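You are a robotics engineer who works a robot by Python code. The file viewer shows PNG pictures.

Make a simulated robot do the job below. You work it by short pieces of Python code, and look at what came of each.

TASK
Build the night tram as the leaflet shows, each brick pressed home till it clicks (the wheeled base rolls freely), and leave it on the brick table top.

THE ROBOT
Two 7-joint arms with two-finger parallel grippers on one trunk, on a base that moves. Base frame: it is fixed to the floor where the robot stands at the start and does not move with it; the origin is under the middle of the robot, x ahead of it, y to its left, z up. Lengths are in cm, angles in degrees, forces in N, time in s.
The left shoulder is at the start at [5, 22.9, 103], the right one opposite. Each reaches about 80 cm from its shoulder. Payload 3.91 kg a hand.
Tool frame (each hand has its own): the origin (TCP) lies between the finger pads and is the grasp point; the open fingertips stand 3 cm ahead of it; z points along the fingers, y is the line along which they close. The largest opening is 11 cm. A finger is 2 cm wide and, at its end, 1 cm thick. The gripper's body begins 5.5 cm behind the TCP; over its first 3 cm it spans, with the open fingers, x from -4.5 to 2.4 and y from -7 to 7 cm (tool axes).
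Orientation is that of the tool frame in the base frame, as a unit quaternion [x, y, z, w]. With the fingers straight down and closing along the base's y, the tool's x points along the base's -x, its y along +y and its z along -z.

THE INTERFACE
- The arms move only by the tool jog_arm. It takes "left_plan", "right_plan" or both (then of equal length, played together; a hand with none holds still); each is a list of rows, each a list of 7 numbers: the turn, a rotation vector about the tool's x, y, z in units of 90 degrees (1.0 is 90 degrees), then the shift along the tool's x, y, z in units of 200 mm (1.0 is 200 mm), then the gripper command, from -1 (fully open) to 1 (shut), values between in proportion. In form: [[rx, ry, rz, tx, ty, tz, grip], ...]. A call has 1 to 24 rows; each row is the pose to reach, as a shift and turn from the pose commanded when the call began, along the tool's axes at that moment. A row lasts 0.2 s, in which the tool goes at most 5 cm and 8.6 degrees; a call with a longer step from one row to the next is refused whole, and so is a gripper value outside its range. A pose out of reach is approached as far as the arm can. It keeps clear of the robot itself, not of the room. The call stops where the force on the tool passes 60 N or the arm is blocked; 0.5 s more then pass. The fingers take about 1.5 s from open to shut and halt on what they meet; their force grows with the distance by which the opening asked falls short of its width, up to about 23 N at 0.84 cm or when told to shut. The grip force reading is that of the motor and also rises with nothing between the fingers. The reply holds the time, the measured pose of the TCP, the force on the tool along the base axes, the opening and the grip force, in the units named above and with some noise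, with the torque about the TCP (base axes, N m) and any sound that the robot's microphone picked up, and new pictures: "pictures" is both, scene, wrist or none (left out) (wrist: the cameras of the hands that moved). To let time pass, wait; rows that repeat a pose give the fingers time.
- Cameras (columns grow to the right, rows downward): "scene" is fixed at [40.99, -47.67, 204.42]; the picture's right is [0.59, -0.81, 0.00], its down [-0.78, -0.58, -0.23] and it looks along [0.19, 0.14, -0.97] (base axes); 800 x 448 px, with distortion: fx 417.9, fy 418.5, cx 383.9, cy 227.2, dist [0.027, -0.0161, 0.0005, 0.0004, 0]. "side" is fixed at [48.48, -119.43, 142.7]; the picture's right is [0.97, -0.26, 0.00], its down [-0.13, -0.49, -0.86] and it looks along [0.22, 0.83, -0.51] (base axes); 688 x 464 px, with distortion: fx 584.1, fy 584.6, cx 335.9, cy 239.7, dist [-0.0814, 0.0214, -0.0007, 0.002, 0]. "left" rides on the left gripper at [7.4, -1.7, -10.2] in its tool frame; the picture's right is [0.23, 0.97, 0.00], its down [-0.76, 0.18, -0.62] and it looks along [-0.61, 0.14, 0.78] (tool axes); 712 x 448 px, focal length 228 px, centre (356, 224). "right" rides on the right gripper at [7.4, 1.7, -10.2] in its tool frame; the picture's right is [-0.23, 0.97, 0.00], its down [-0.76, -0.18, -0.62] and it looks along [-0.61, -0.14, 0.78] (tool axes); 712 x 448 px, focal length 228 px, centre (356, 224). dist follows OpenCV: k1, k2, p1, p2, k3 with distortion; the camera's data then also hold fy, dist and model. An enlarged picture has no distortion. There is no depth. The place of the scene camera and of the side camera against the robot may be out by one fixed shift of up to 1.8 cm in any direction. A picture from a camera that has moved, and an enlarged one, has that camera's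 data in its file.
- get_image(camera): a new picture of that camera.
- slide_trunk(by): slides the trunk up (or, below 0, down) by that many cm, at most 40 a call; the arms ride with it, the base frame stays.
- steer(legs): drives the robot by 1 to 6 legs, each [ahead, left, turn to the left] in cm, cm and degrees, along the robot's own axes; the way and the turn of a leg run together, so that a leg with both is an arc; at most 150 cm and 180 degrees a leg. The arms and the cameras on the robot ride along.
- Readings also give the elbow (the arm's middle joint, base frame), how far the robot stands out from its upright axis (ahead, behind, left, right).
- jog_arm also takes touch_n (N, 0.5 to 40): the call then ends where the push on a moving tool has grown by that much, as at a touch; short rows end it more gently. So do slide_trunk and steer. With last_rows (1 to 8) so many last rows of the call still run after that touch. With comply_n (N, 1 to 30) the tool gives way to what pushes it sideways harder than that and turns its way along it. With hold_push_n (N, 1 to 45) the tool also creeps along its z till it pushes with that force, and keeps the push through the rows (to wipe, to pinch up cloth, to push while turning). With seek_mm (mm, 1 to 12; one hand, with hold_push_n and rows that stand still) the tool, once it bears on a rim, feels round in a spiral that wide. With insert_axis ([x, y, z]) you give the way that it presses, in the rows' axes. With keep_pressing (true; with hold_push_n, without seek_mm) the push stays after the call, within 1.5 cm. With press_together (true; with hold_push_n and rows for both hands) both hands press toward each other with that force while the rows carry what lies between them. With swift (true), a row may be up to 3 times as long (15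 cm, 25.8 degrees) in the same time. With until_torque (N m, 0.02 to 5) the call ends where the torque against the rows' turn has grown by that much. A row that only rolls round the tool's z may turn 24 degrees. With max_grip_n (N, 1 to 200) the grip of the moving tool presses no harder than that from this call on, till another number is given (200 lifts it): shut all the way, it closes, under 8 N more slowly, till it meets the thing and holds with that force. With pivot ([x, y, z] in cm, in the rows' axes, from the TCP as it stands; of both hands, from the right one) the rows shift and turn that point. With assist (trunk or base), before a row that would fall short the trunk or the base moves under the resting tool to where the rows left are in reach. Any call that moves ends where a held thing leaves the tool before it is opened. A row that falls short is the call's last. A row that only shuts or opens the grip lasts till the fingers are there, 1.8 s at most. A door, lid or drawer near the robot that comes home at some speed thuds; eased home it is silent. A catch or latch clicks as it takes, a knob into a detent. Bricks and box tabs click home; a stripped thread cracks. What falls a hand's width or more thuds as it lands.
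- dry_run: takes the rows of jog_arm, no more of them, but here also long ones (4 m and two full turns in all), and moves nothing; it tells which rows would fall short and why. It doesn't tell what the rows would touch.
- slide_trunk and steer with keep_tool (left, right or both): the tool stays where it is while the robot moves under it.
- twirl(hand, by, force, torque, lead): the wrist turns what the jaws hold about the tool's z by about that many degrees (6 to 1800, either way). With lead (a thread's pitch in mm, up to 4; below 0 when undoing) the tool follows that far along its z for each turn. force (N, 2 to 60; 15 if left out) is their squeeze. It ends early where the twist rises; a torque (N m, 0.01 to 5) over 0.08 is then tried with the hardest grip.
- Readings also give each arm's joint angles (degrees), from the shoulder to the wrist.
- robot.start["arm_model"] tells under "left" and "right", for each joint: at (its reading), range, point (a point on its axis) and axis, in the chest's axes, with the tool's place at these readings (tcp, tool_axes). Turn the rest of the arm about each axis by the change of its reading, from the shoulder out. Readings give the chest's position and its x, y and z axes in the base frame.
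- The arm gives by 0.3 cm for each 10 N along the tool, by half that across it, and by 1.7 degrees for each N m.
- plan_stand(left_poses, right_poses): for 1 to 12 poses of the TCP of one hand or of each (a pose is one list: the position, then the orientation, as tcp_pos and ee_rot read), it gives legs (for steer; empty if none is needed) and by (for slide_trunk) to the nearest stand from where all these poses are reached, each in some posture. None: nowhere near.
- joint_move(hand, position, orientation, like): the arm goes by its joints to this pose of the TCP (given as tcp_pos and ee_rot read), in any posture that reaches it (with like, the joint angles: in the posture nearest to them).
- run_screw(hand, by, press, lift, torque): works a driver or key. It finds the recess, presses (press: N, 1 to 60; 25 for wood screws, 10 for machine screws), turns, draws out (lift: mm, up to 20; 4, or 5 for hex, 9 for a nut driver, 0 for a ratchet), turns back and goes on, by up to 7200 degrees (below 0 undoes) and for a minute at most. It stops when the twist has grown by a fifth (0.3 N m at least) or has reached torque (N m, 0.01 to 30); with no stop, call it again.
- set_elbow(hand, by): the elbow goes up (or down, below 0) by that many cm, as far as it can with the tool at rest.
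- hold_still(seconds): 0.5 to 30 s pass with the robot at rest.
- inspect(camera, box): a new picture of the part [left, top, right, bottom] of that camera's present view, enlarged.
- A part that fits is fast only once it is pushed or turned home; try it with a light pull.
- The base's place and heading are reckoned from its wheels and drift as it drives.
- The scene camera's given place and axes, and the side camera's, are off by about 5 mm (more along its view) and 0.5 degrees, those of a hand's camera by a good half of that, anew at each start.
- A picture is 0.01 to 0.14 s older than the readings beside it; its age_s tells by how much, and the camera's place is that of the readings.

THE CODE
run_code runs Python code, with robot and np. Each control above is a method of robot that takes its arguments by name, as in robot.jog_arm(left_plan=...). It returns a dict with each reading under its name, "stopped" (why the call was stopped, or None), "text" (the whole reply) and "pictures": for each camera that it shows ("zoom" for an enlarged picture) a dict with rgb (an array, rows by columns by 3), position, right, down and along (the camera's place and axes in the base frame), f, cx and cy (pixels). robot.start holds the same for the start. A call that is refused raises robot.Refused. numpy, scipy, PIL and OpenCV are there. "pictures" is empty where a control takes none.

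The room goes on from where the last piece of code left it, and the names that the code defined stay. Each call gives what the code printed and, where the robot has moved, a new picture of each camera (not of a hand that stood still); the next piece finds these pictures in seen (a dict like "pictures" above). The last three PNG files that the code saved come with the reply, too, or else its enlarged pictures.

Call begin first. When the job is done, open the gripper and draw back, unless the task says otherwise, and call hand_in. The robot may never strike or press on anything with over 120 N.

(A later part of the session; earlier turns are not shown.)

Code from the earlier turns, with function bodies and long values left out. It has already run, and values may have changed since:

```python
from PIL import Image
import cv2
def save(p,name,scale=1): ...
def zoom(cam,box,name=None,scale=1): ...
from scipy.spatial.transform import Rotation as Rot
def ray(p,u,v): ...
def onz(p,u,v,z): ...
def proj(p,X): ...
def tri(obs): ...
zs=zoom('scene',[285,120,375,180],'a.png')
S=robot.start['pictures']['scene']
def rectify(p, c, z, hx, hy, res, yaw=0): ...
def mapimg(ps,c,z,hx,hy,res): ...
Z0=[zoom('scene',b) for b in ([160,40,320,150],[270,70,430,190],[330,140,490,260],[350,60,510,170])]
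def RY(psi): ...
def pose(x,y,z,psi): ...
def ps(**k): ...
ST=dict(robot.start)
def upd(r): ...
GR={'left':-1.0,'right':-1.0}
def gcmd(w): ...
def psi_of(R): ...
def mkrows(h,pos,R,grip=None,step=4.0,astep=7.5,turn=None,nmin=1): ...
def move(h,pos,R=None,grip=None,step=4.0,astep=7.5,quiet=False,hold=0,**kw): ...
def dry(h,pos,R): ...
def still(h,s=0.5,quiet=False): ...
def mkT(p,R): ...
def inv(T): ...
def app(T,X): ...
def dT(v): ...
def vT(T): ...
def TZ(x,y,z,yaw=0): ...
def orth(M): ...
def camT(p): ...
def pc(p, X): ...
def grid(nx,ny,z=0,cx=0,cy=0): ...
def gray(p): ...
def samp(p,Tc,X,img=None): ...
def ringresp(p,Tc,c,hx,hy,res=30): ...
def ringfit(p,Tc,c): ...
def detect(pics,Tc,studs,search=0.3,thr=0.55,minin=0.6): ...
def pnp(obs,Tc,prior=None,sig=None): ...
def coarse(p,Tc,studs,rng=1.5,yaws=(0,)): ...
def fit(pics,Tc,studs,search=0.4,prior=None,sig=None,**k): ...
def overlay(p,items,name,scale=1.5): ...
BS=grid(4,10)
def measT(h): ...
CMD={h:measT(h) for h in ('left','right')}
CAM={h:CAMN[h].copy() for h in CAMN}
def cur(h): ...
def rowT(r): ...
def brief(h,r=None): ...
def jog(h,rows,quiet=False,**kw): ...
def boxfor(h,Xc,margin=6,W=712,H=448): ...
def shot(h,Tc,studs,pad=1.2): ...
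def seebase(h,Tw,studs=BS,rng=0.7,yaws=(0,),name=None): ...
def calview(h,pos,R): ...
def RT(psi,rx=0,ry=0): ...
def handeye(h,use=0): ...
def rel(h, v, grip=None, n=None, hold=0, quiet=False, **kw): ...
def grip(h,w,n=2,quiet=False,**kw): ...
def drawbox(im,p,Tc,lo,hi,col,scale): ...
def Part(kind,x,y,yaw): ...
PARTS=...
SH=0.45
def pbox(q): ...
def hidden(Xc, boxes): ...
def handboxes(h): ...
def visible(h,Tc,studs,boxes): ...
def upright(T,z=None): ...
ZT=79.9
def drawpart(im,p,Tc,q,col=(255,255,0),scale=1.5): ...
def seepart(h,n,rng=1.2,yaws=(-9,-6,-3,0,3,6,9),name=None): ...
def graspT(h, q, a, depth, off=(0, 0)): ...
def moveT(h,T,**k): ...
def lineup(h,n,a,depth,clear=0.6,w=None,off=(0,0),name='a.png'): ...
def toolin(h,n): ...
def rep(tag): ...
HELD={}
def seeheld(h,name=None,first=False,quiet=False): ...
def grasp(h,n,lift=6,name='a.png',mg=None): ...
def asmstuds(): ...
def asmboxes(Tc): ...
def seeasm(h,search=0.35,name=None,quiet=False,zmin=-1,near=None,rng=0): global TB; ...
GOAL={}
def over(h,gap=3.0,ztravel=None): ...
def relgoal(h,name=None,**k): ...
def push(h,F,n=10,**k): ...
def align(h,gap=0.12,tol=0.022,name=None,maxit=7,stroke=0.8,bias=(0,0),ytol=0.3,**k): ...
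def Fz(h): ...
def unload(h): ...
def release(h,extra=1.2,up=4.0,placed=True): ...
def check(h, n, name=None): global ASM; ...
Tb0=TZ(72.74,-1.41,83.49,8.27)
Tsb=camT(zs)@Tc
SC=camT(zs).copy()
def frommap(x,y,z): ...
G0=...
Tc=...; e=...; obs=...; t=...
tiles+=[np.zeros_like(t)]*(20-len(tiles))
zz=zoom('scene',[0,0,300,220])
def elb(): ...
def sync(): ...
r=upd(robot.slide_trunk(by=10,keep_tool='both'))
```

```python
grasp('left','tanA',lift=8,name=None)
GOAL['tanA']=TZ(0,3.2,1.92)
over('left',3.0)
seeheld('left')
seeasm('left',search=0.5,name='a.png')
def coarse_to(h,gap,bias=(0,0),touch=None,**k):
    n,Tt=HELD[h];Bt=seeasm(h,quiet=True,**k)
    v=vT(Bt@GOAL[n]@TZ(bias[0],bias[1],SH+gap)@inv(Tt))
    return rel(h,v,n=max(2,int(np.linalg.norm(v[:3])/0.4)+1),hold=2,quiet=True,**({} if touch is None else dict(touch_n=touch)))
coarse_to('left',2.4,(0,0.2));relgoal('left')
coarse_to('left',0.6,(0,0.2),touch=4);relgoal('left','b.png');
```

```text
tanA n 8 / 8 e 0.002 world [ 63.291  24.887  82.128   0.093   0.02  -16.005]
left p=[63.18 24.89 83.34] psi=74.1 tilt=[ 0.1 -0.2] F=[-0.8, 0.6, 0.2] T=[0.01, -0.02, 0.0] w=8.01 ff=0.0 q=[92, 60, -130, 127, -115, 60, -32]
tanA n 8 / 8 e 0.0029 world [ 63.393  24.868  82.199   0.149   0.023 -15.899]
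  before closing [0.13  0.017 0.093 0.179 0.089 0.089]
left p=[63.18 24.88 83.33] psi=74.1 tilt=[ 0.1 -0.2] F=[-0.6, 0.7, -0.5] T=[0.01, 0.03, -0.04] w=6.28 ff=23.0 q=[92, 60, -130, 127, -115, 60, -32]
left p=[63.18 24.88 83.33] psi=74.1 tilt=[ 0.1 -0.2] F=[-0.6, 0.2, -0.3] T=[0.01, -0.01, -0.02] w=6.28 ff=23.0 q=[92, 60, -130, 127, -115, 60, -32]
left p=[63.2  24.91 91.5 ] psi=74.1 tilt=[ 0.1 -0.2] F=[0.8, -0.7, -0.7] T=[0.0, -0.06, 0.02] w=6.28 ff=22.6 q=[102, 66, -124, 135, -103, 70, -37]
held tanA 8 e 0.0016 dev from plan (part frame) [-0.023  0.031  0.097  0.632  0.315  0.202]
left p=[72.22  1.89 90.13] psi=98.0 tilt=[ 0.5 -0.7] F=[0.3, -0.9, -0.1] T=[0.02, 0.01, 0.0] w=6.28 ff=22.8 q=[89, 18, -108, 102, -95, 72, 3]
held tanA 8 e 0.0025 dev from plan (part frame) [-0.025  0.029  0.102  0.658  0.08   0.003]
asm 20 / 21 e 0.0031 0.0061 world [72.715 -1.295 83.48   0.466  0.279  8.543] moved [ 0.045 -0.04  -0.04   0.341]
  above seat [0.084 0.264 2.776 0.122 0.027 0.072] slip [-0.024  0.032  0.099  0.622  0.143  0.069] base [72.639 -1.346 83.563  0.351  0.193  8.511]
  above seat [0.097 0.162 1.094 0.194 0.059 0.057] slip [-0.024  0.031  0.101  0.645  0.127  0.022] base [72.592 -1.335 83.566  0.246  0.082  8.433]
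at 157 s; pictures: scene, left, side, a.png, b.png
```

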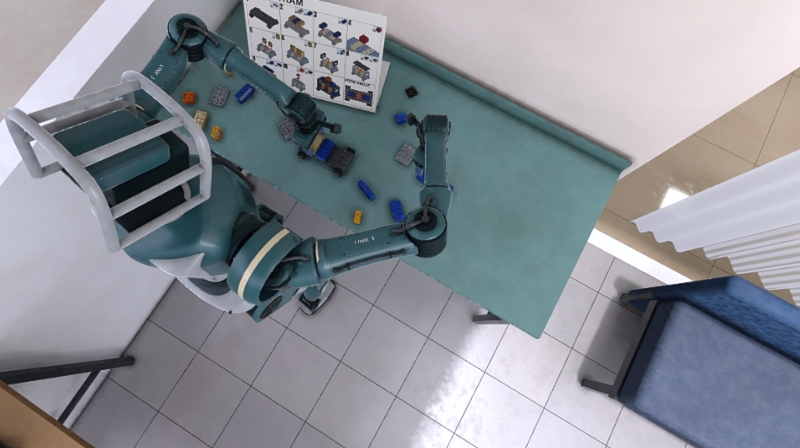

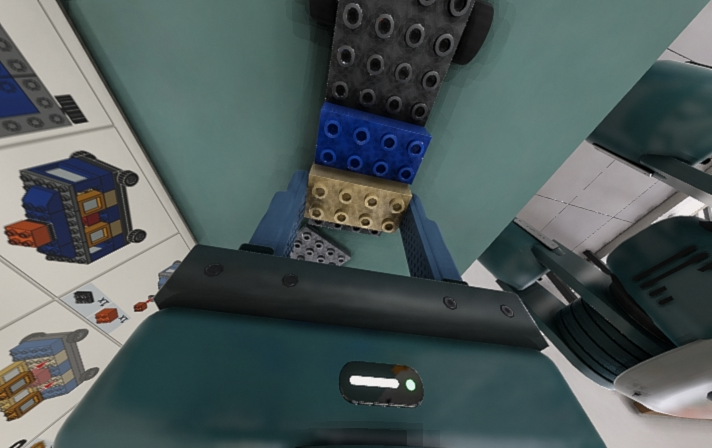

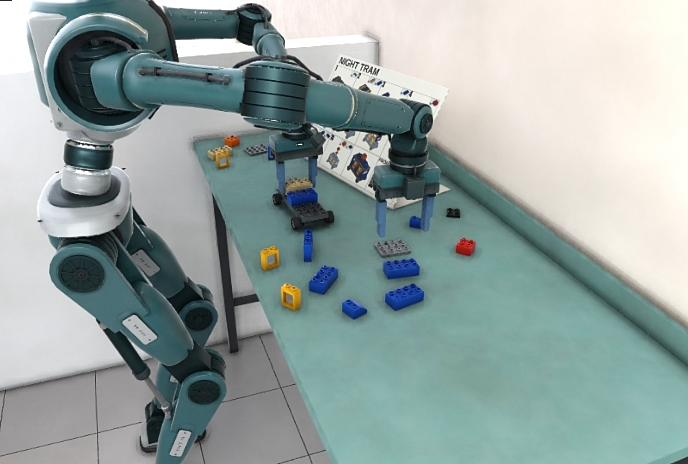

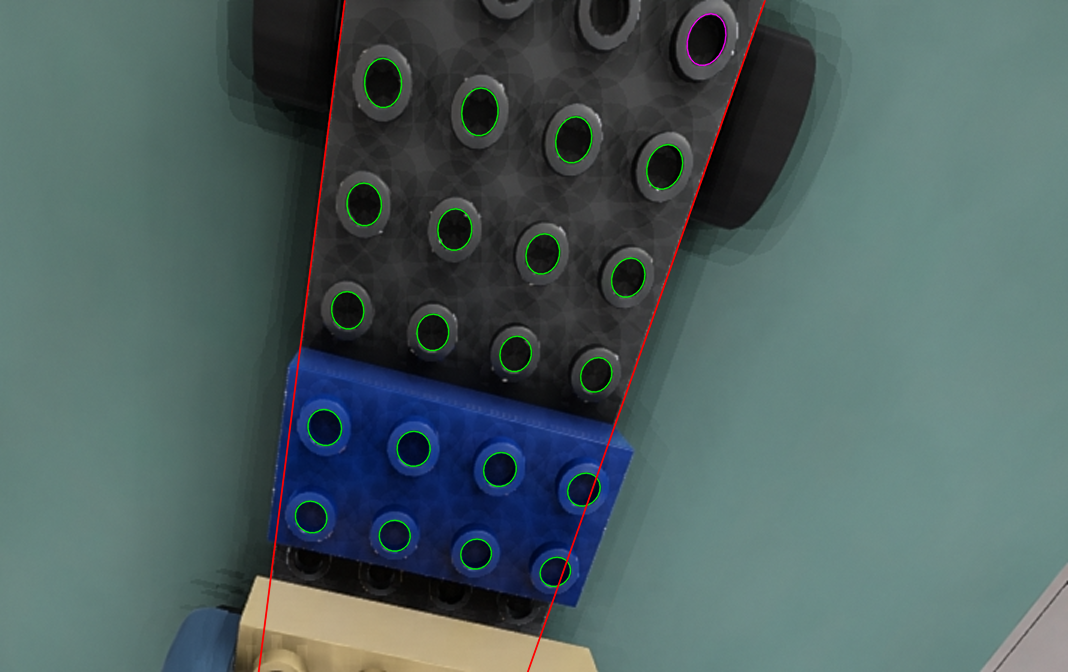

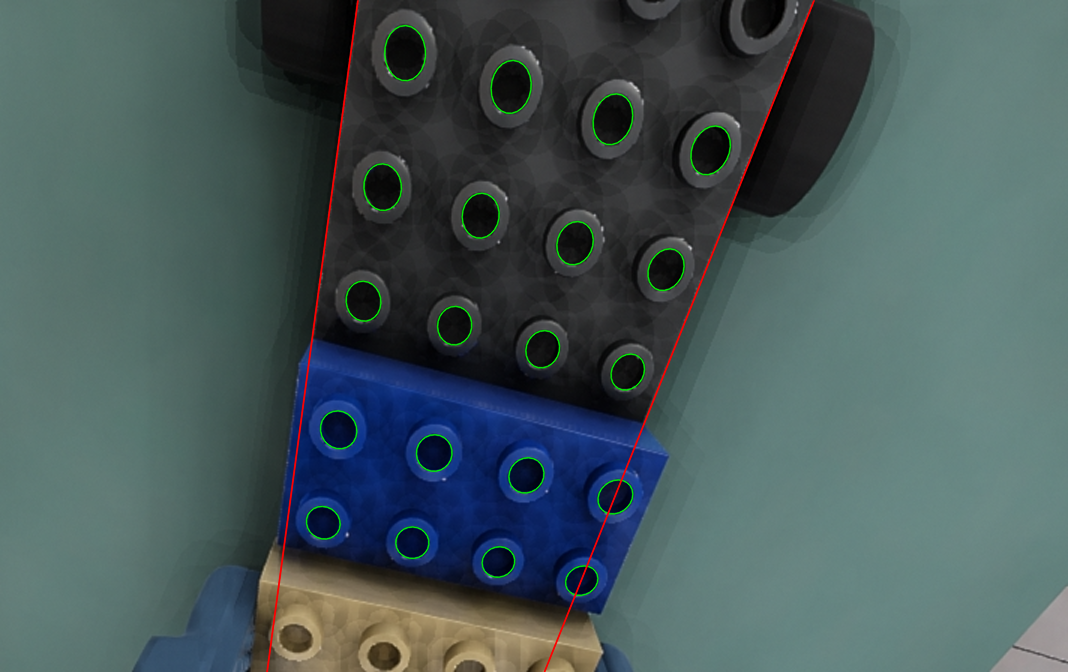

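```python
def brief(h,r=None):
    M=measT(h);p=M[:3,3];R=Rot.from_matrix(M[:3,:3]); z=R.apply([0,0,1])
    s=f"{h} p={p} psi={psi_of(R):.1f} F={ST[h+'_contact_force']} T={ST[h+'_wrist_torque']} w={ST[h+'_grip_width']} ff={ST[h+'_finger_force']} q={np.round(ST[h+'_joint angles']).astype(int).tolist()}"
    if r is not None:
        ex=[l for l in r['text'].split('\n') if not l.startswith(('time','left_','right_','trunk tr','robot x','stands','chest','left joints allow','right joints allow'))]
        if ex: s+=' | '+' / '.join(ex).replace('the force on the tool changed by as much as was asked; the commanded pose now lies on the row\'s line, as far along as the tool got','touch')
        elif r['stopped']: s+=' STOP:'+str(r['stopped'])
    print(s)
def down(h,d,n,**kw):
    # along the world's vertical
    v=CMD[h][:3,:3].T@np.array([0,0,-d]); return rel(h,v,n=n,**kw)
def start_on(h,tries=4,tol=0.035,enter=0.385,bias=(0,0),**k):
    for t in range(tries):
        align(h,tol=tol,maxit=4,ytol=0.4,bias=bias,**k)
        r=down(h,1.0,14,touch_n=6,hold=2)
        e=relgoal(h,**k)
        if e[2]<enter: return True
        down(h,-0.3,2,hold=1,quiet=True)
    return False
def press(h,forces,name=None,**k):
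    for F in forces:
        ax=CMD[h][:3,:3].T@np.array([0,0,-1.])
        r=push(h,F,8); e=relgoal(h,name=name,**k)
        if 'click' in r['text']: print('CLICK at',F); return True
    return False
if start_on('left'): print(press('left',[22,30,36]))
zoom('side',[270,165,335,215],'b.png',1.5);
```

```text
asm 20 / 20 e 0.0033 0.0085 world [72.589 -1.336 83.571  0.263  0.123  8.462] moved [-0.003 -0.     0.005  0.029]
  bottom xy [0.099 0.17 ] gap 0.638 ang [0.174 0.02  0.028]
  bottom xy [-0.047  0.002] gap 0.105 ang [0.154 0.043 0.051]
  bottom xy [-0.028  0.093] gap 0.113 ang [0.159 0.035 0.027]
  bottom xy [0.058 0.036] gap 0.134 ang [ 0.157 -0.01   0.006]
left p=[72.28  1.63 86.95] psi=98.5 F=[-0.4, -0.8, 0.9] T=[-0.01, -0.05, 0.05] w=6.28 ff=23.1 q=[85, 16, -110, 98, -98, 70, 3] | stopped in row 10 (left hand): touch
  above seat [-0.007  0.024  0.325  0.357  0.098 -0.029] slip [-0.024  0.031  0.102  0.618  0.155  0.081] base [72.748 -1.519 83.493  0.256 -0.086  8.622]
left p=[72.3   1.47 86.8 ] psi=98.5 F=[-1.0, -0.5, 21.5] T=[0.02, 0.02, 0.03] w=6.28 ff=22.7 q=[85, 16, -109, 98, -98, 70, 3]
  above seat [-0.009  0.053  0.259 -0.34   0.059 -0.096] slip [-0.025  0.033  0.099  0.641  0.134  0.025] base [72.763 -1.728 83.409  0.163  0.148  8.631]
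left p=[72.39  1.45 86.32] psi=98.5 F=[-1.3, -0.8, 26.5] T=[-0.03, 0.05, 0.01] w=6.29 ff=22.8 q=[84, 16, -110, 97, -99, 69, 3] | heard: click
  above seat [-0.012  0.028 -0.01   0.162  0.017  0.002] slip [-0.026  0.006  0.402  1.309  0.089  0.127] base [72.863 -1.747 83.503  0.166 -0.004  8.636]
CLICK at 30
True
at 169 s; pictures: scene, left, side, b.png
```

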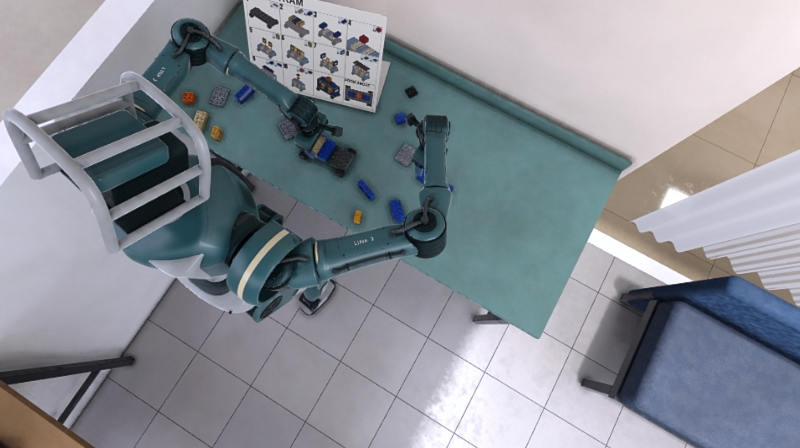

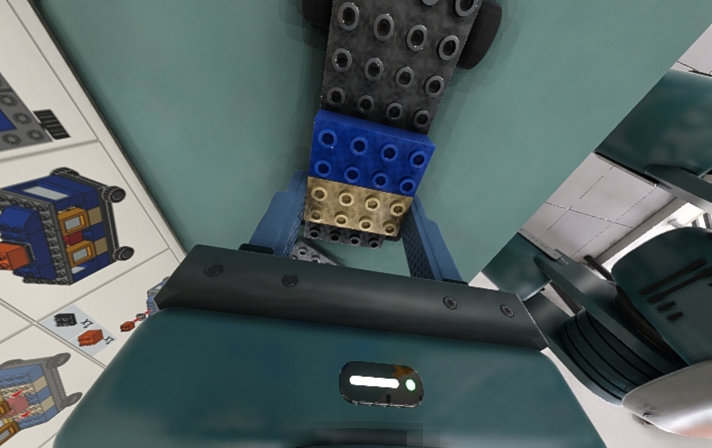

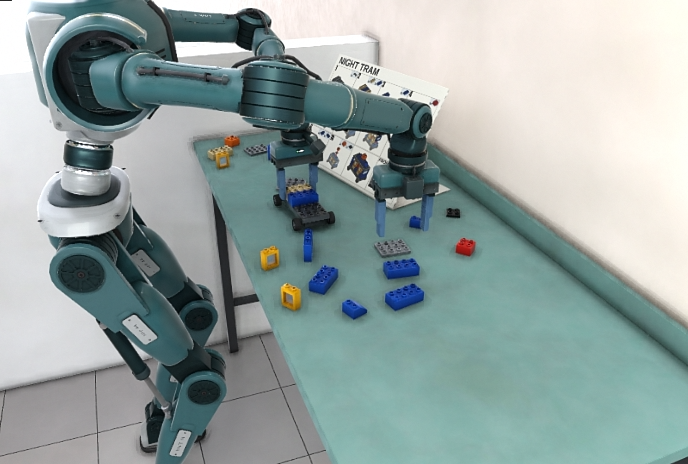

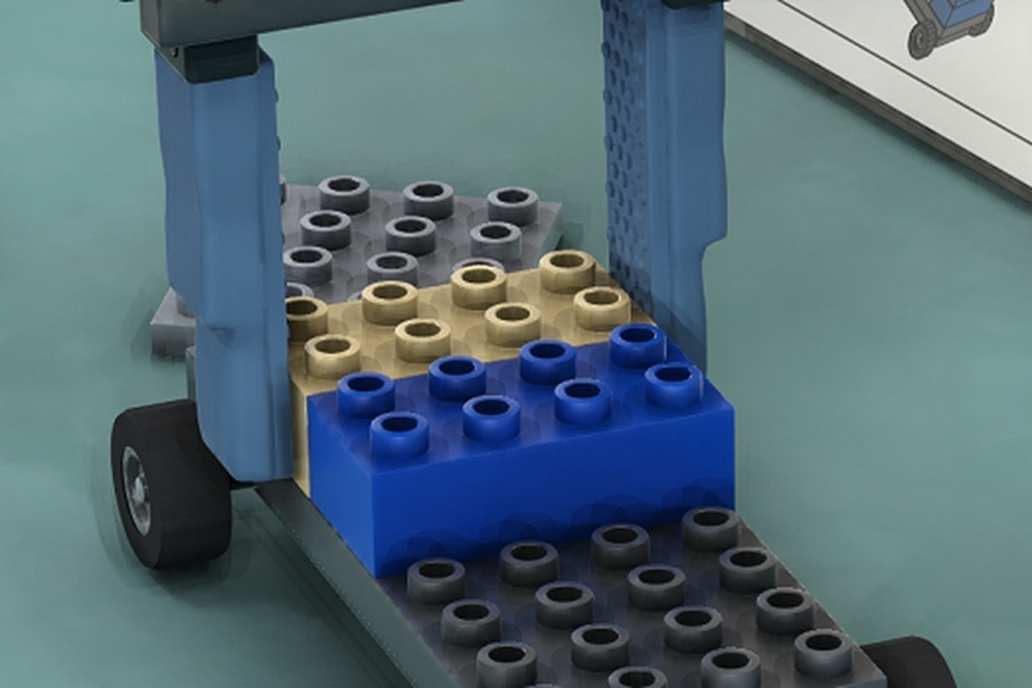

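```python
def unload(h):
    for i in range(4):
        f=Fz(h)
        if f<3.5: break
        rows=[[0,0,0,0,0,-min(0.04*(f-1.5),1.5)*j/3/20,GR[h]] for j in (1,2,3,3,3)]
        upd(robot.jog_arm(**{h+'_plan':rows}))
    CMD[h]=measT(h); print('  unloaded F',ST[h+'_contact_force'])
release('left');check('left','tanA')
def above(h,n,a,z=91,w=None,zt=None):
    q=PARTS[n];T=upright(q['T']);psi=vT(T)[5]+a
    p,R=cur(h);zt=max(p[2],z) if zt is None else zt
    if zt>p[2]+0.3: move(h,[p[0],p[1],zt],quiet=True)
    g=None if w is None else gcmd(w)
    r=move(h,[T[0,3],T[1,3],zt],psi,grip=g,quiet=True,step=3,astep=6);assert not r['stopped'] and 'off' not in r
    r=move(h,[T[0,3],T[1,3],z],psi,step=2,hold=1);assert not r['stopped']
    if h=='left': print('elbow',elb())
above('left','tanB',90,z=92,zt=94,w=8)
```

```text
unloaded F [2.4, 0.2, 1.8]
left p=[72.26  1.77 90.26] psi=98.6 F=[-0.3, 0.0, 0.2] T=[-0.01, 0.0, -0.02] w=7.59 ff=0.0 q=[88, 17, -107, 101, -95, 73, 3]
asm 32 / 32 e 0.0051 0.0114 world [72.751 -1.55  83.548 -0.097 -0.009  8.719] moved [-0.081  0.212  0.045  0.082]
  seat of tanA [-0.011  0.015  0.008  0.03  -0.054 -0.033] 24 8
left p=[57.55 38.18 92.09] psi=114.1 F=[0.0, 0.9, 0.6] T=[0.0, -0.02, 0.0] w=7.98 ff=0.0 q=[94, 102, -114, 136, -105, 77, -30]
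elbow (13.7, array([ 32.79,  53.67, 118.18]))
at 178 s; pictures: scene, left, side, 333_zoom.png, 334_zoom.png, 335_zoom.png
```

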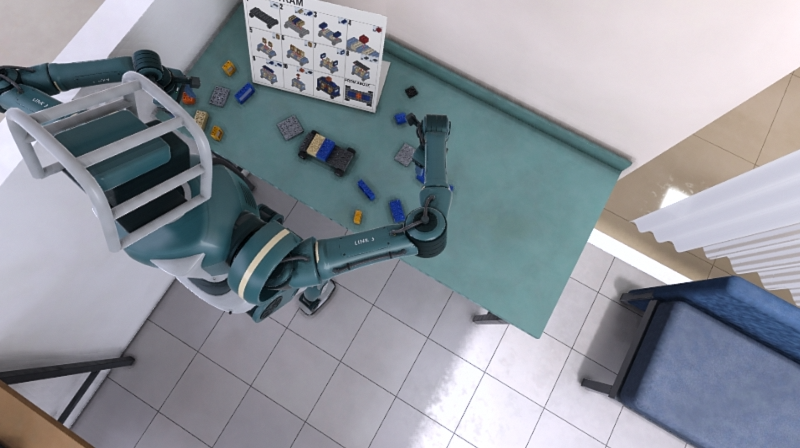

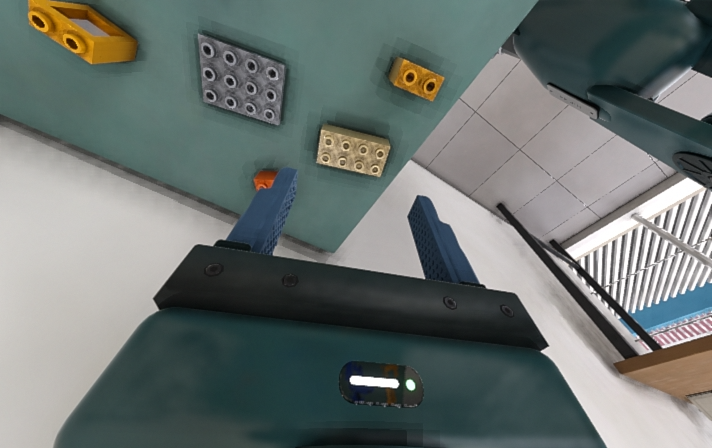

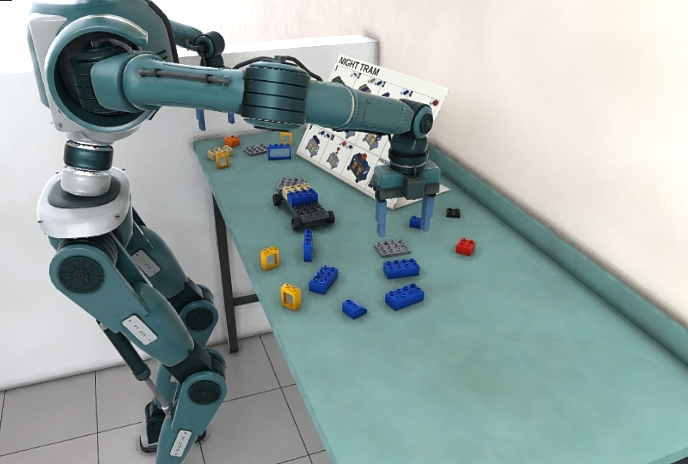

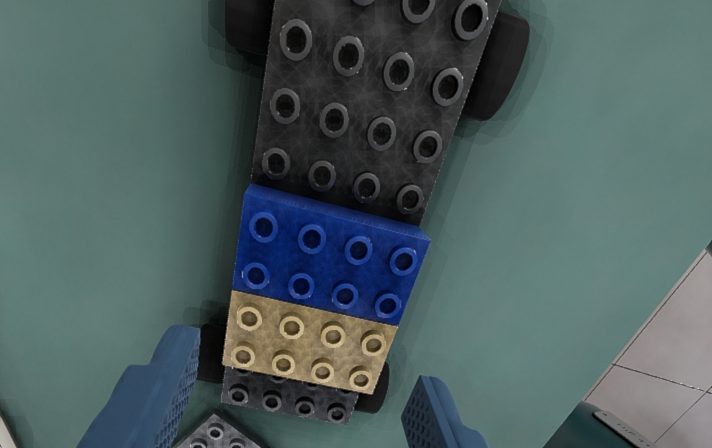

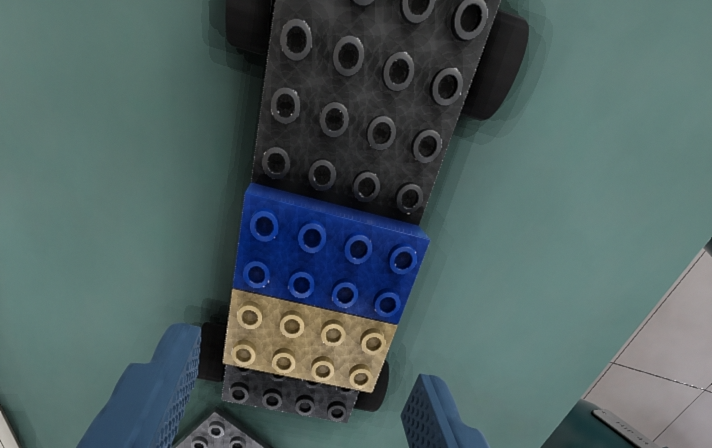

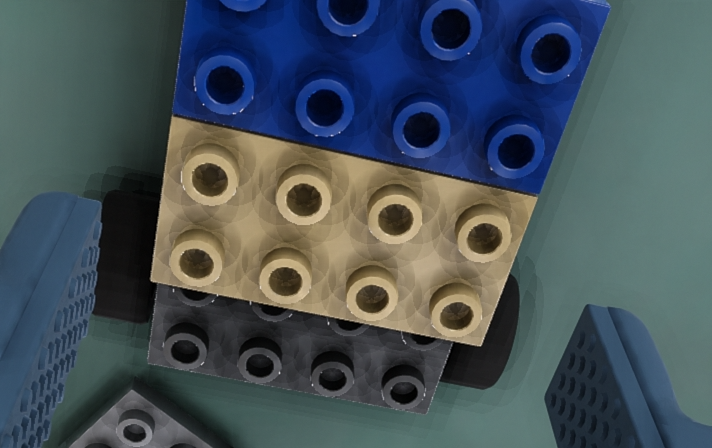

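```python
def tiny(): Image.new('RGB',(8,8)).save('z.png')
r=upd(robot.set_elbow(hand='left',by=6));brief('left',r);print(elb())
lineup('left','tanB',90,1.35,w=7.8);print(elb())
```

```text
left p=[57.54 38.14 92.13] psi=114.1 F=[0.3, -0.2, -0.9] T=[0.0, -0.02, 0.04] w=7.98 ff=0.0 q=[81, 99, -109, 134, -109, 70, -28]
(17.9, array([ 34.55,  54.13, 122.43]))
tanB n 8 / 8 e 0.0016 world [57.608 38.494 82.146 -0.052  0.001 23.83 ]
tanB n 8 / 8 e 0.0018 world [57.579 38.44  82.135  0.006 -0.009 23.933]
  err [ 0.019  0.055  0.004 -0.017  0.079 -0.143]
left p=[57.66 38.44 85.82] psi=113.7 F=[0.0, -0.1, 0.9] T=[0.05, -0.01, 0.01] w=7.81 ff=0.0 q=[74, 92, -114, 127, -117, 59, -24]
(17.0, array([ 38.01,  54.29, 121.55]))
at 181 s; pictures: scene, left, side, a.png
```

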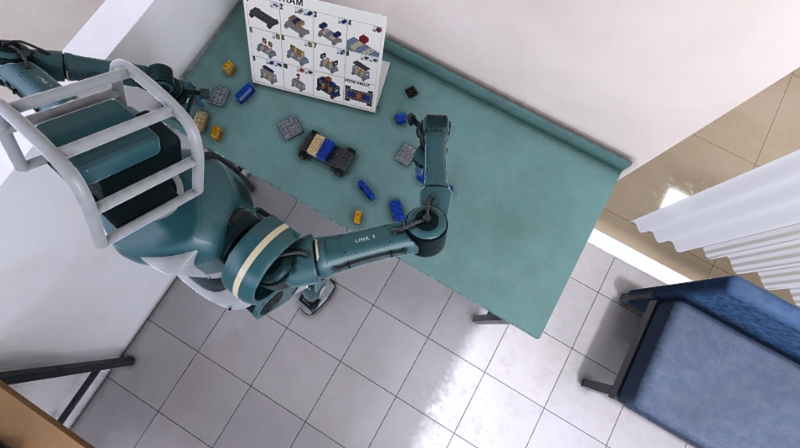

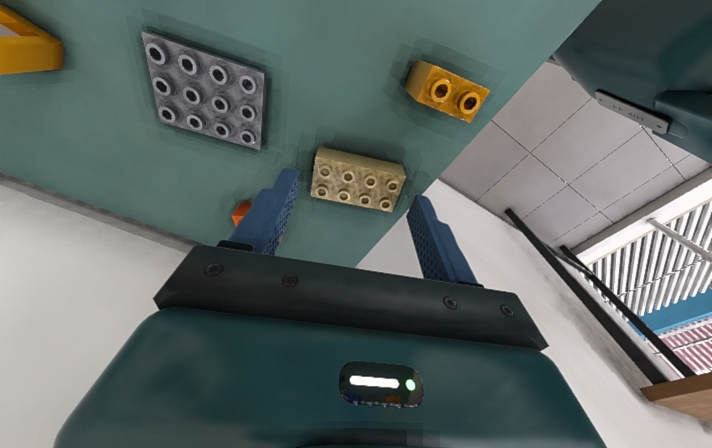

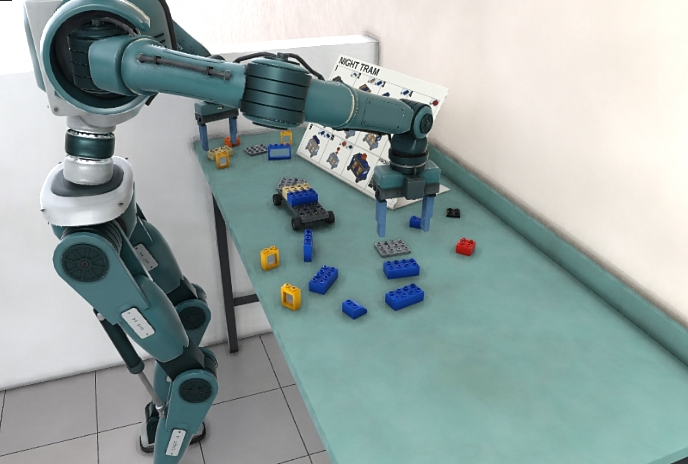

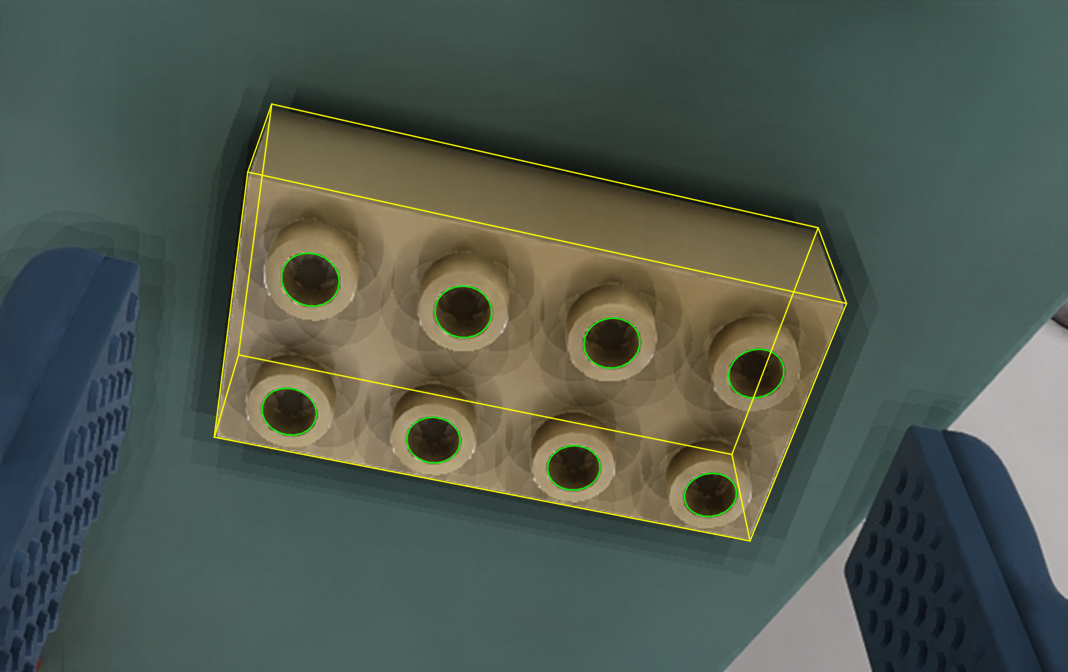

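```python
grasp('left','tanB',lift=9,name=None)
GOAL['tanB']=TZ(0,-3.2,1.92)
move('left',[68,18,93],quiet=True,step=3)
over('left',3.0)
seeheld('left');seeasm('left',search=0.5,name='a.png')
coarse_to('left',2.4,(0,-0.2));relgoal('left')
coarse_to('left',0.6,(0,-0.2),touch=4);relgoal('left','b.png');
ok=start_on('left');print(ok)
zoom('side',[270,165,335,215],'c.png',1.5);
```

```text
tanB n 8 / 8 e 0.0013 world [57.574 38.447 82.123  0.042 -0.019 23.934]
left p=[57.58 38.44 83.6 ] psi=113.7 F=[0.0, 0.4, -0.1] T=[0.01, -0.02, 0.01] w=7.81 ff=0.1 q=[71, 89, -116, 124, -120, 55, -22]
tanB n 8 / 8 e 0.0021 world [57.59  38.501 82.125  0.054 -0.027 23.936]
  before closing [ 0.036  0.043 -0.042 -0.041 -0.06   0.069]
left p=[57.58 38.44 83.6 ] psi=113.7 F=[-0.1, 0.0, -0.7] T=[-0.02, -0.02, -0.01] w=6.25 ff=22.8 q=[71, 89, -116, 124, -120, 55, -22]
left p=[57.58 38.44 83.6 ] psi=113.7 F=[0.5, 0.5, -0.1] T=[-0.01, 0.01, -0.04] w=6.25 ff=23.1 q=[71, 89, -116, 124, -120, 55, -22]
left p=[57.59 38.42 92.57] psi=113.7 F=[-0.6, -0.2, 0.2] T=[0.01, 0.01, 0.04] w=6.25 ff=23.3 q=[77, 100, -104, 134, -108, 70, -29]
held tanB 8 e 0.0023 dev from plan (part frame) [-0.03   0.047 -0.058  0.383 -0.062  0.028]
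left p=[73.36 -4.77 90.37] psi=98.9 F=[1.1, 0.9, 0.2] T=[0.02, 0.03, 0.01] w=6.25 ff=23.5 q=[79, 6, -100, 87, -101, 78, 2]
held tanB 8 e 0.0037 dev from plan (part frame) [-0.03   0.035 -0.047  0.211 -0.068 -0.002]
asm 24 / 24 e 0.0033 0.0076 world [72.679 -1.486 83.451  0.147  0.121  8.654] moved [-0.062  0.074 -0.097 -0.064]
  above seat [ 0.061 -0.224  2.898  0.025  0.127 -0.363] slip [-0.029  0.034 -0.047  0.228 -0.083 -0.004] base [72.648 -1.463 83.457  0.177 -0.04   8.943]
  above seat [-0.025 -0.134  0.857  0.175  0.185  0.208] slip [-0.029  0.035 -0.048  0.246 -0.03   0.041] base [72.67  -1.513 83.607 -0.022 -0.133  8.788]
asm 16 / 16 e 0.0034 0.0095 world [72.665 -1.513 83.604  0.004 -0.059  8.818] moved [-0.005  0.001 -0.003  0.03 ]
  bottom xy [-0.029 -0.128] gap 0.412 ang [0.143 0.113 0.177]
  bottom xy [-0.044 -0.014] gap 0.137 ang [0.089 0.154 0.181]
  bottom xy [ 0.047 -0.062] gap 0.137 ang [-0.4   -0.106  0.148]
  bottom xy [-0.01   0.057] gap 0.131 ang [ 0.246 -0.111 -0.067]
left p=[73.11 -4.84 87.28] psi=98.8 F=[-0.1, -0.1, -0.1] T=[-0.02, 0.01, -0.04] w=6.25 ff=22.4 q=[76, 5, -102, 84, -103, 76, 1] | stopped in row 8 (left hand): touch
  above seat [-0.039 -0.093  0.415  0.023 -0.085 -0.041] slip [-0.029  0.036 -0.05   0.249 -0.022  0.053] base [72.598 -1.536 83.614  0.302  0.161  8.854]
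asm 16 / 16 e 0.003 0.0072 world [72.649 -1.572 83.571  0.049  0.144  8.837] moved [ 0.045 -0.044 -0.043 -0.017]
  bottom xy [-0.051  0.059] gap 0.275 ang [ 0.276 -0.087 -0.023]
  bottom xy [ 0.038 -0.059] gap 0.155 ang [ 0.218 -0.063 -0.045]
  bottom xy [-0.039 -0.045] gap 0.190 ang [ 0.292 -0.052 -0.027]
  bottom xy [-0.008  0.032] gap -0.085 ang [-0.335 -0.188 -0.088]
left p=[73.28 -4.5  87.03] psi=98.8 F=[-0.4, -1.3, -0.4] T=[-0.02, 0.02, -0.01] w=6.25 ff=22.5 q=[76, 6, -102, 85, -104, 75, 1] | stopped in row 6 (left hand): touch
  above seat [-0.013  0.045  0.325 -0.384 -0.21  -0.097] slip [-0.029  0.036 -0.05   0.259 -0.029  0.048] base [72.771 -1.346 83.452  0.303  0.068  8.906]
True
at 209 s; pictures: scene, left, side, a.png, b.png, c.png
```

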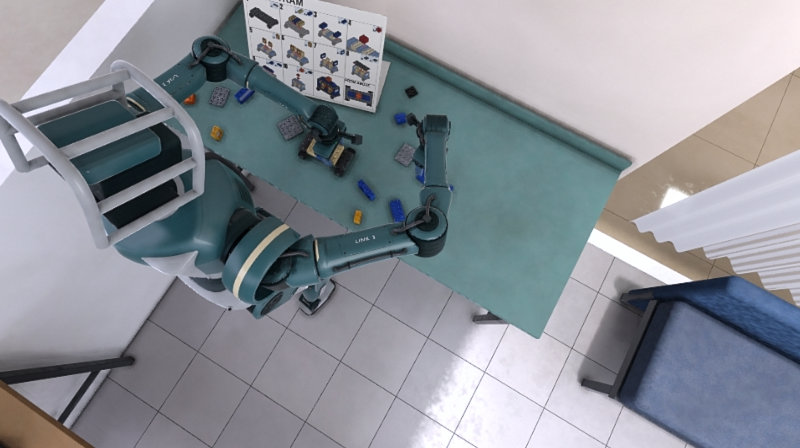

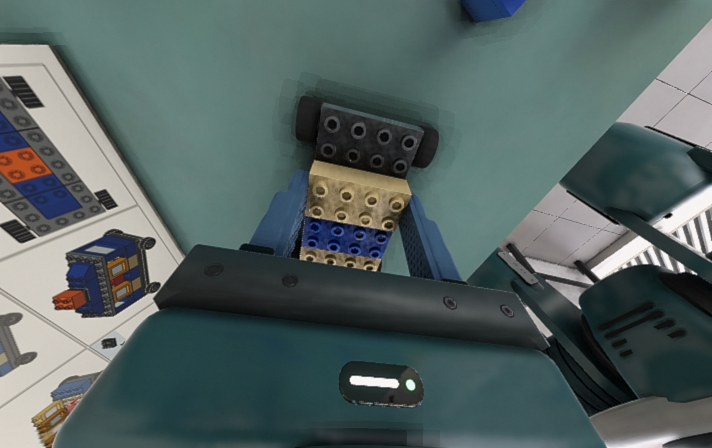

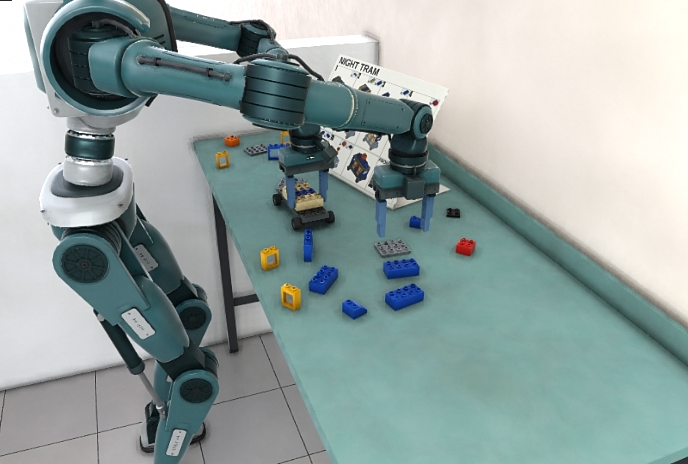

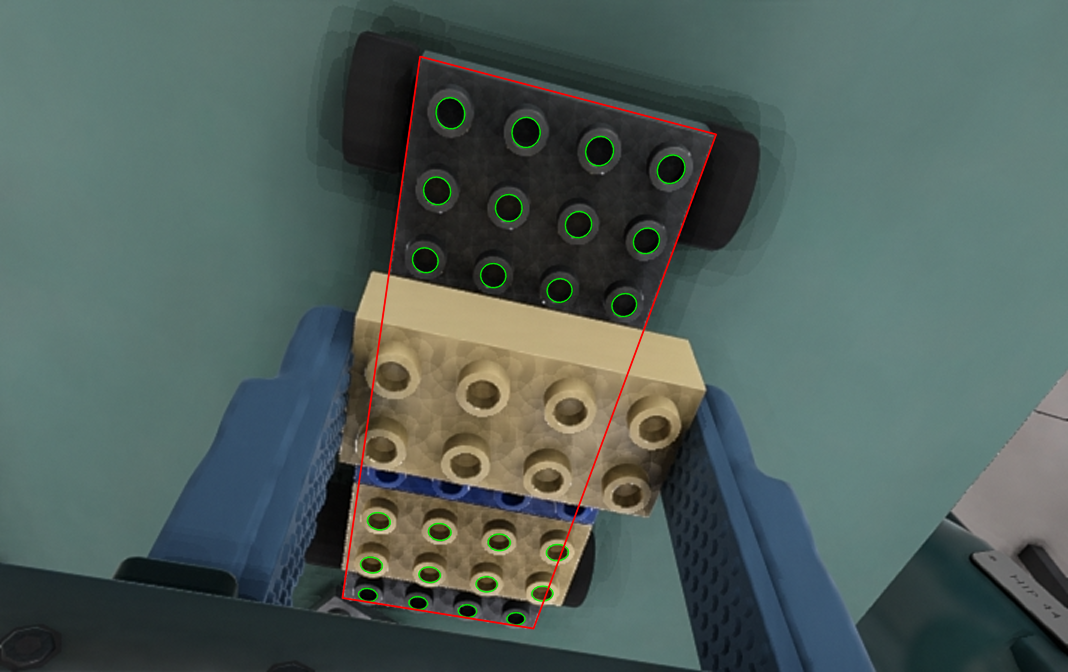

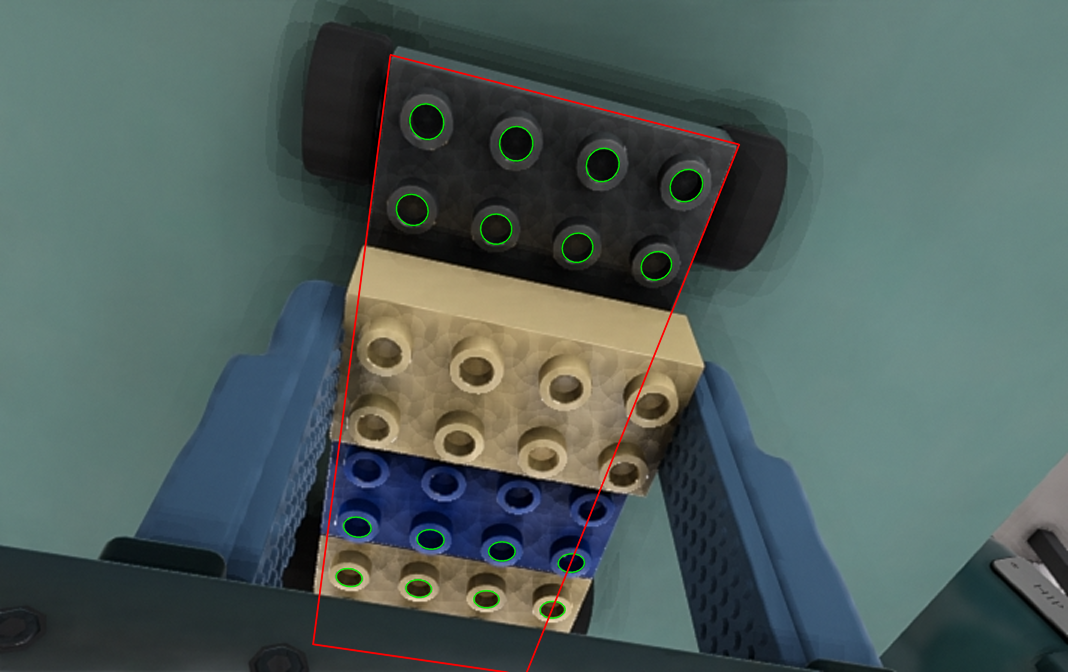

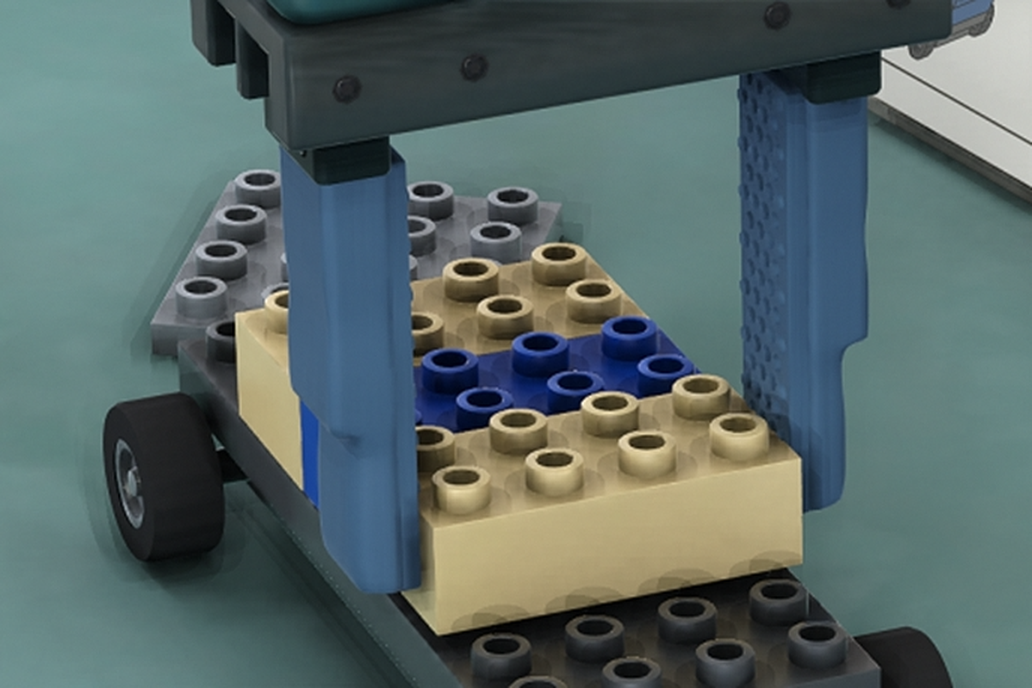

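```python
ok=press('left',[22,28,34])
if ok:
    release('left');check('left','tanB','a.png')
    move('left',[73,-2,93],98,quiet=True,hold=2)
    for n in ('blueA','tanA','tanB'): check('left',n)
    move('left',[68,20,97],90)
    tiny()
```

```text
left p=[73.29 -4.69 86.82] psi=98.8 F=[-1.1, 0.6, 21.0] T=[0.02, 0.07, 0.05] w=6.25 ff=22.4 q=[75, 5, -102, 84, -104, 74, 1]
  above seat [-0.021  0.056  0.06  -0.723 -0.449 -0.086] slip [-0.029  0.036 -0.05   0.255 -0.007  0.061] base [72.801 -1.554 83.506  0.292  0.03   8.909]
left p=[73.18 -4.94 86.63] psi=98.6 F=[-2.2, -0.2, 28.8] T=[0.07, 0.24, 0.07] w=6.25 ff=22.6 q=[75, 5, -102, 84, -104, 74, 1] | heard: click
  above seat [-0.008  0.029 -0.006 -0.231 -0.116 -0.069] slip [-0.027  0.015  0.009  0.91   0.069  0.126] base [72.675 -1.802 83.443  0.313  0.109  8.794]
CLICK at 28
  unloaded F [0.8, -0.2, 1.8]
left p=[73.23 -4.43 90.51] psi=98.4 F=[-0.3, -0.4, 0.2] T=[-0.01, 0.02, -0.02] w=7.65 ff=0.1 q=[79, 7, -100, 88, -101, 78, 2]
asm 36 / 36 e 0.0066 0.0156 world [72.721 -1.45  83.535  0.066  0.08   9.331] moved [0.1   0.341 0.092 0.538]
  seat of tanB [-0.008  0.019  0.011 -0.162 -0.095 -0.018] 28 8
asm 36 / 36 e 0.0077 0.0195 world [72.663 -1.397 83.493 -0.115 -0.17   9.169] moved [-0.049  0.062 -0.042 -0.163]
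  seat of blueA [-0.018 -0.015  0.019  0.478 -0.017  0.038] 28 8
asm 36 / 36 e 0.0076 0.0165 world [72.661 -1.399 83.497 -0.125 -0.127  9.187] moved [-0.003 -0.001  0.004  0.019]
  seat of tanA [-0.017  0.008  0.011  0.195  0.031  0.041] 28 8
asm 36 / 36 e 0.0076 0.0174 world [72.661 -1.398 83.496 -0.123 -0.126  9.187] moved [-0.     0.    -0.001 -0.   ]
  seat of tanB [-0.009  0.021  0.016 -0.223 -0.049  0.016] 28 8
left p=[67.96 19.91 97.18] psi=90.0 F=[0.0, -0.4, 0.9] T=[0.01, 0.01, -0.02] w=7.65 ff=0.0 q=[90, 56, -102, 126, -97, 80, -19]
at 221 s; pictures: scene, left, side, a.png, z.png
```

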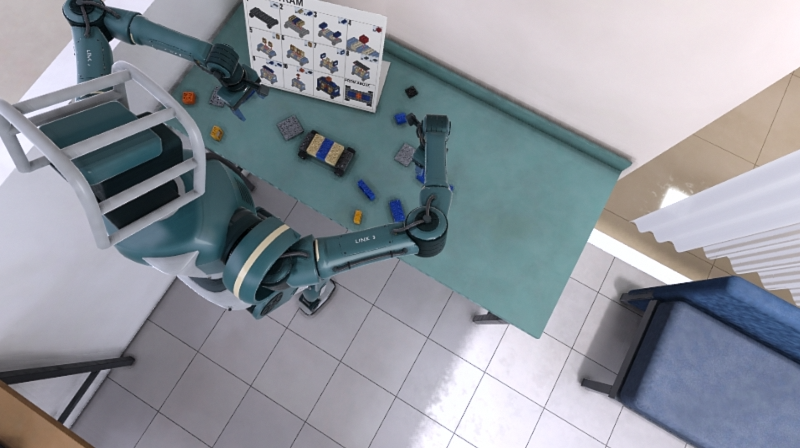

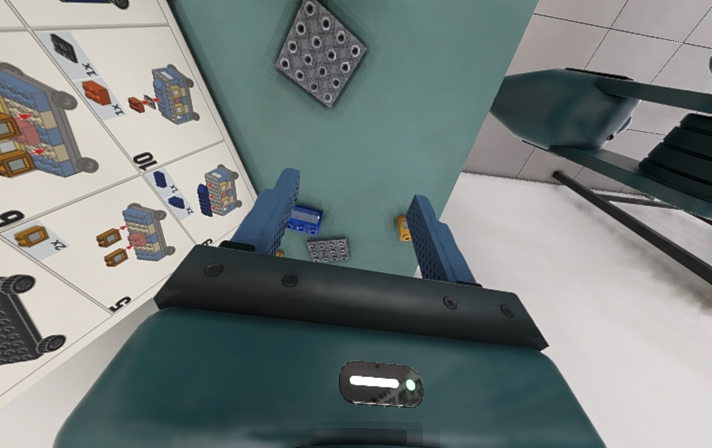

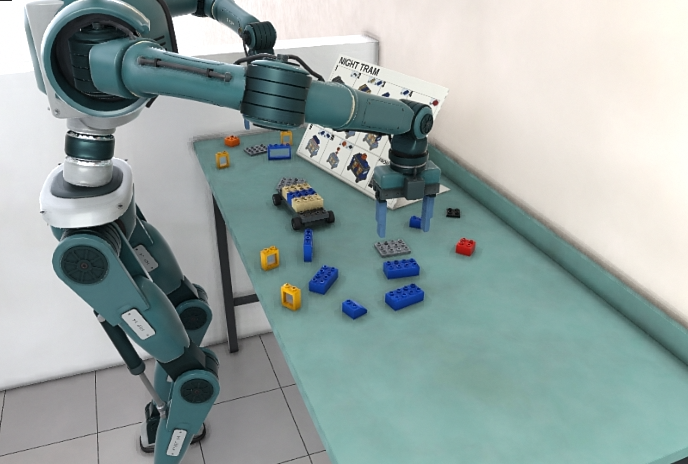

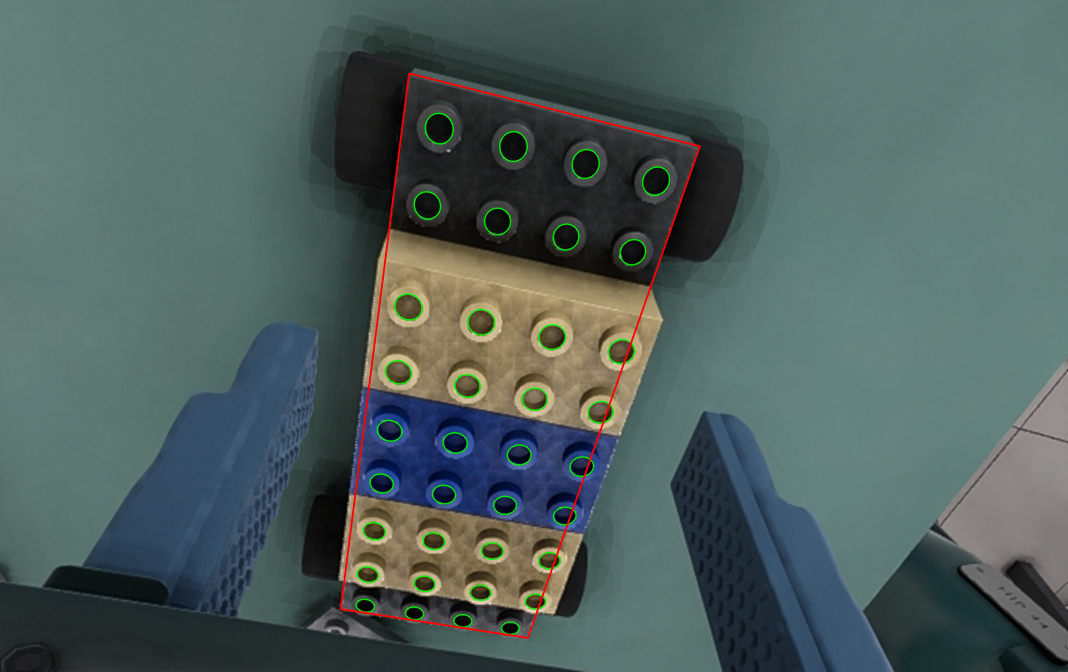

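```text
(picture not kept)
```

```python
sync()
lineup('right','blueB',-90,1.25,name=None)
grasp('right','blueB',lift=9,name=None)
GOAL['blueB']=TZ(0,6.4,1.92)
over('right',3.0)
seeheld('right');seeasm('right',search=0.5,name='a.png')
coarse_to('right',2.4,(0,0.2));relgoal('right')
coarse_to('right',0.6,(0,0.2),touch=4);relgoal('right','b.png');
```

```text
blueB n 8 / 8 e 0.0011 world [ 85.916 -30.553  82.247  -0.009  -0.008  -2.354]
blueB n 8 / 8 e 0.0025 world [ 86.028 -30.606  82.239  -0.083  -0.06   -2.377]
  err [-0.031  0.168  0.019 -0.041  0.001  0.045]
blueB n 8 / 8 e 0.0029 world [ 85.977 -30.533  82.226  -0.115  -0.069  -2.336]
  err [ 0.116 -0.054  0.011 -0.061 -0.019 -0.054]
blueB n 8 / 8 e 0.0025 world [ 85.906 -30.576  82.21   -0.088  -0.083  -2.332]
  err [-0.041 -0.055  0.014 -0.062 -0.06   0.013]
right p=[ 85.92 -30.55  85.92] psi=-92.3 F=[0.0, 0.0, -0.2] T=[0.02, 0.01, 0.0] w=7.97 ff=0.0 q=[81, 42, -108, 70, -88, 65, -58]
blueB n 8 / 8 e 0.0016 world [ 85.909 -30.572  82.218  -0.04   -0.065  -2.354]
right p=[ 85.9  -30.47  83.59] psi=-92.3 F=[0.3, -0.2, 0.8] T=[-0.05, 0.0, 0.03] w=7.97 ff=0.1 q=[78, 40, -109, 68, -89, 63, -59]
blueB n 8 / 8 e 0.0014 world [ 85.811 -30.689  82.2    -0.011   0.     -2.245]
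  before closing [-0.09  -0.145 -0.011  0.05   0.021  0.088]
right p=[ 85.93 -30.52  83.58] psi=-92.4 F=[-1.1, -0.2, -0.2] T=[0.05, -0.01, 0.02] w=6.28 ff=22.6 q=[78, 40, -109, 68, -89, 63, -59]
right p=[ 86.01 -30.43  83.61] psi=-92.4 F=[-0.9, 0.7, -0.5] T=[-0.01, 0.0, 0.02] w=6.28 ff=23.2 q=[78, 40, -109, 68, -89, 63, -59]
right p=[ 85.89 -30.47  92.63] psi=-92.4 F=[-0.2, 0.3, 0.8] T=[0.0, 0.03, 0.0] w=6.28 ff=22.7 q=[89, 45, -108, 77, -87, 72, -56]
held blueB 8 e 0.0023 dev from plan (part frame) [-0.021 -0.148  0.004 -0.257 -0.045 -0.108]
right p=[71.7   5.06 90.18] psi=-80.9 F=[1.0, 0.8, 0.2] T=[0.03, 0.02, 0.01] w=6.28 ff=22.9 q=[85, 4, -107, 90, -96, 72, -12]
held blueB 8 e 0.0028 dev from plan (part frame) [-0.02  -0.143  0.007 -0.358  0.022 -0.177]
asm 8 / 8 e 0.0013 0.0031 world [72.608 -1.482 83.589  0.302  0.209  9.017] moved [-0.066 -0.074  0.093 -0.17 ]
  above seat [-0.06   0.206  2.925  0.383  0.062  0.12 ] slip [-0.02  -0.143  0.008 -0.365  0.002 -0.166] base [72.67  -1.489 83.555 -0.003  0.029  8.857]
  above seat [ 0.076  0.136  1.18   0.067 -0.013  0.132] slip [-0.02  -0.142  0.008 -0.392  0.001 -0.149] base [72.595 -1.436 83.428 -0.006  0.009  8.781]
at 234 s; pictures: scene, right, side, a.png, b.png
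```

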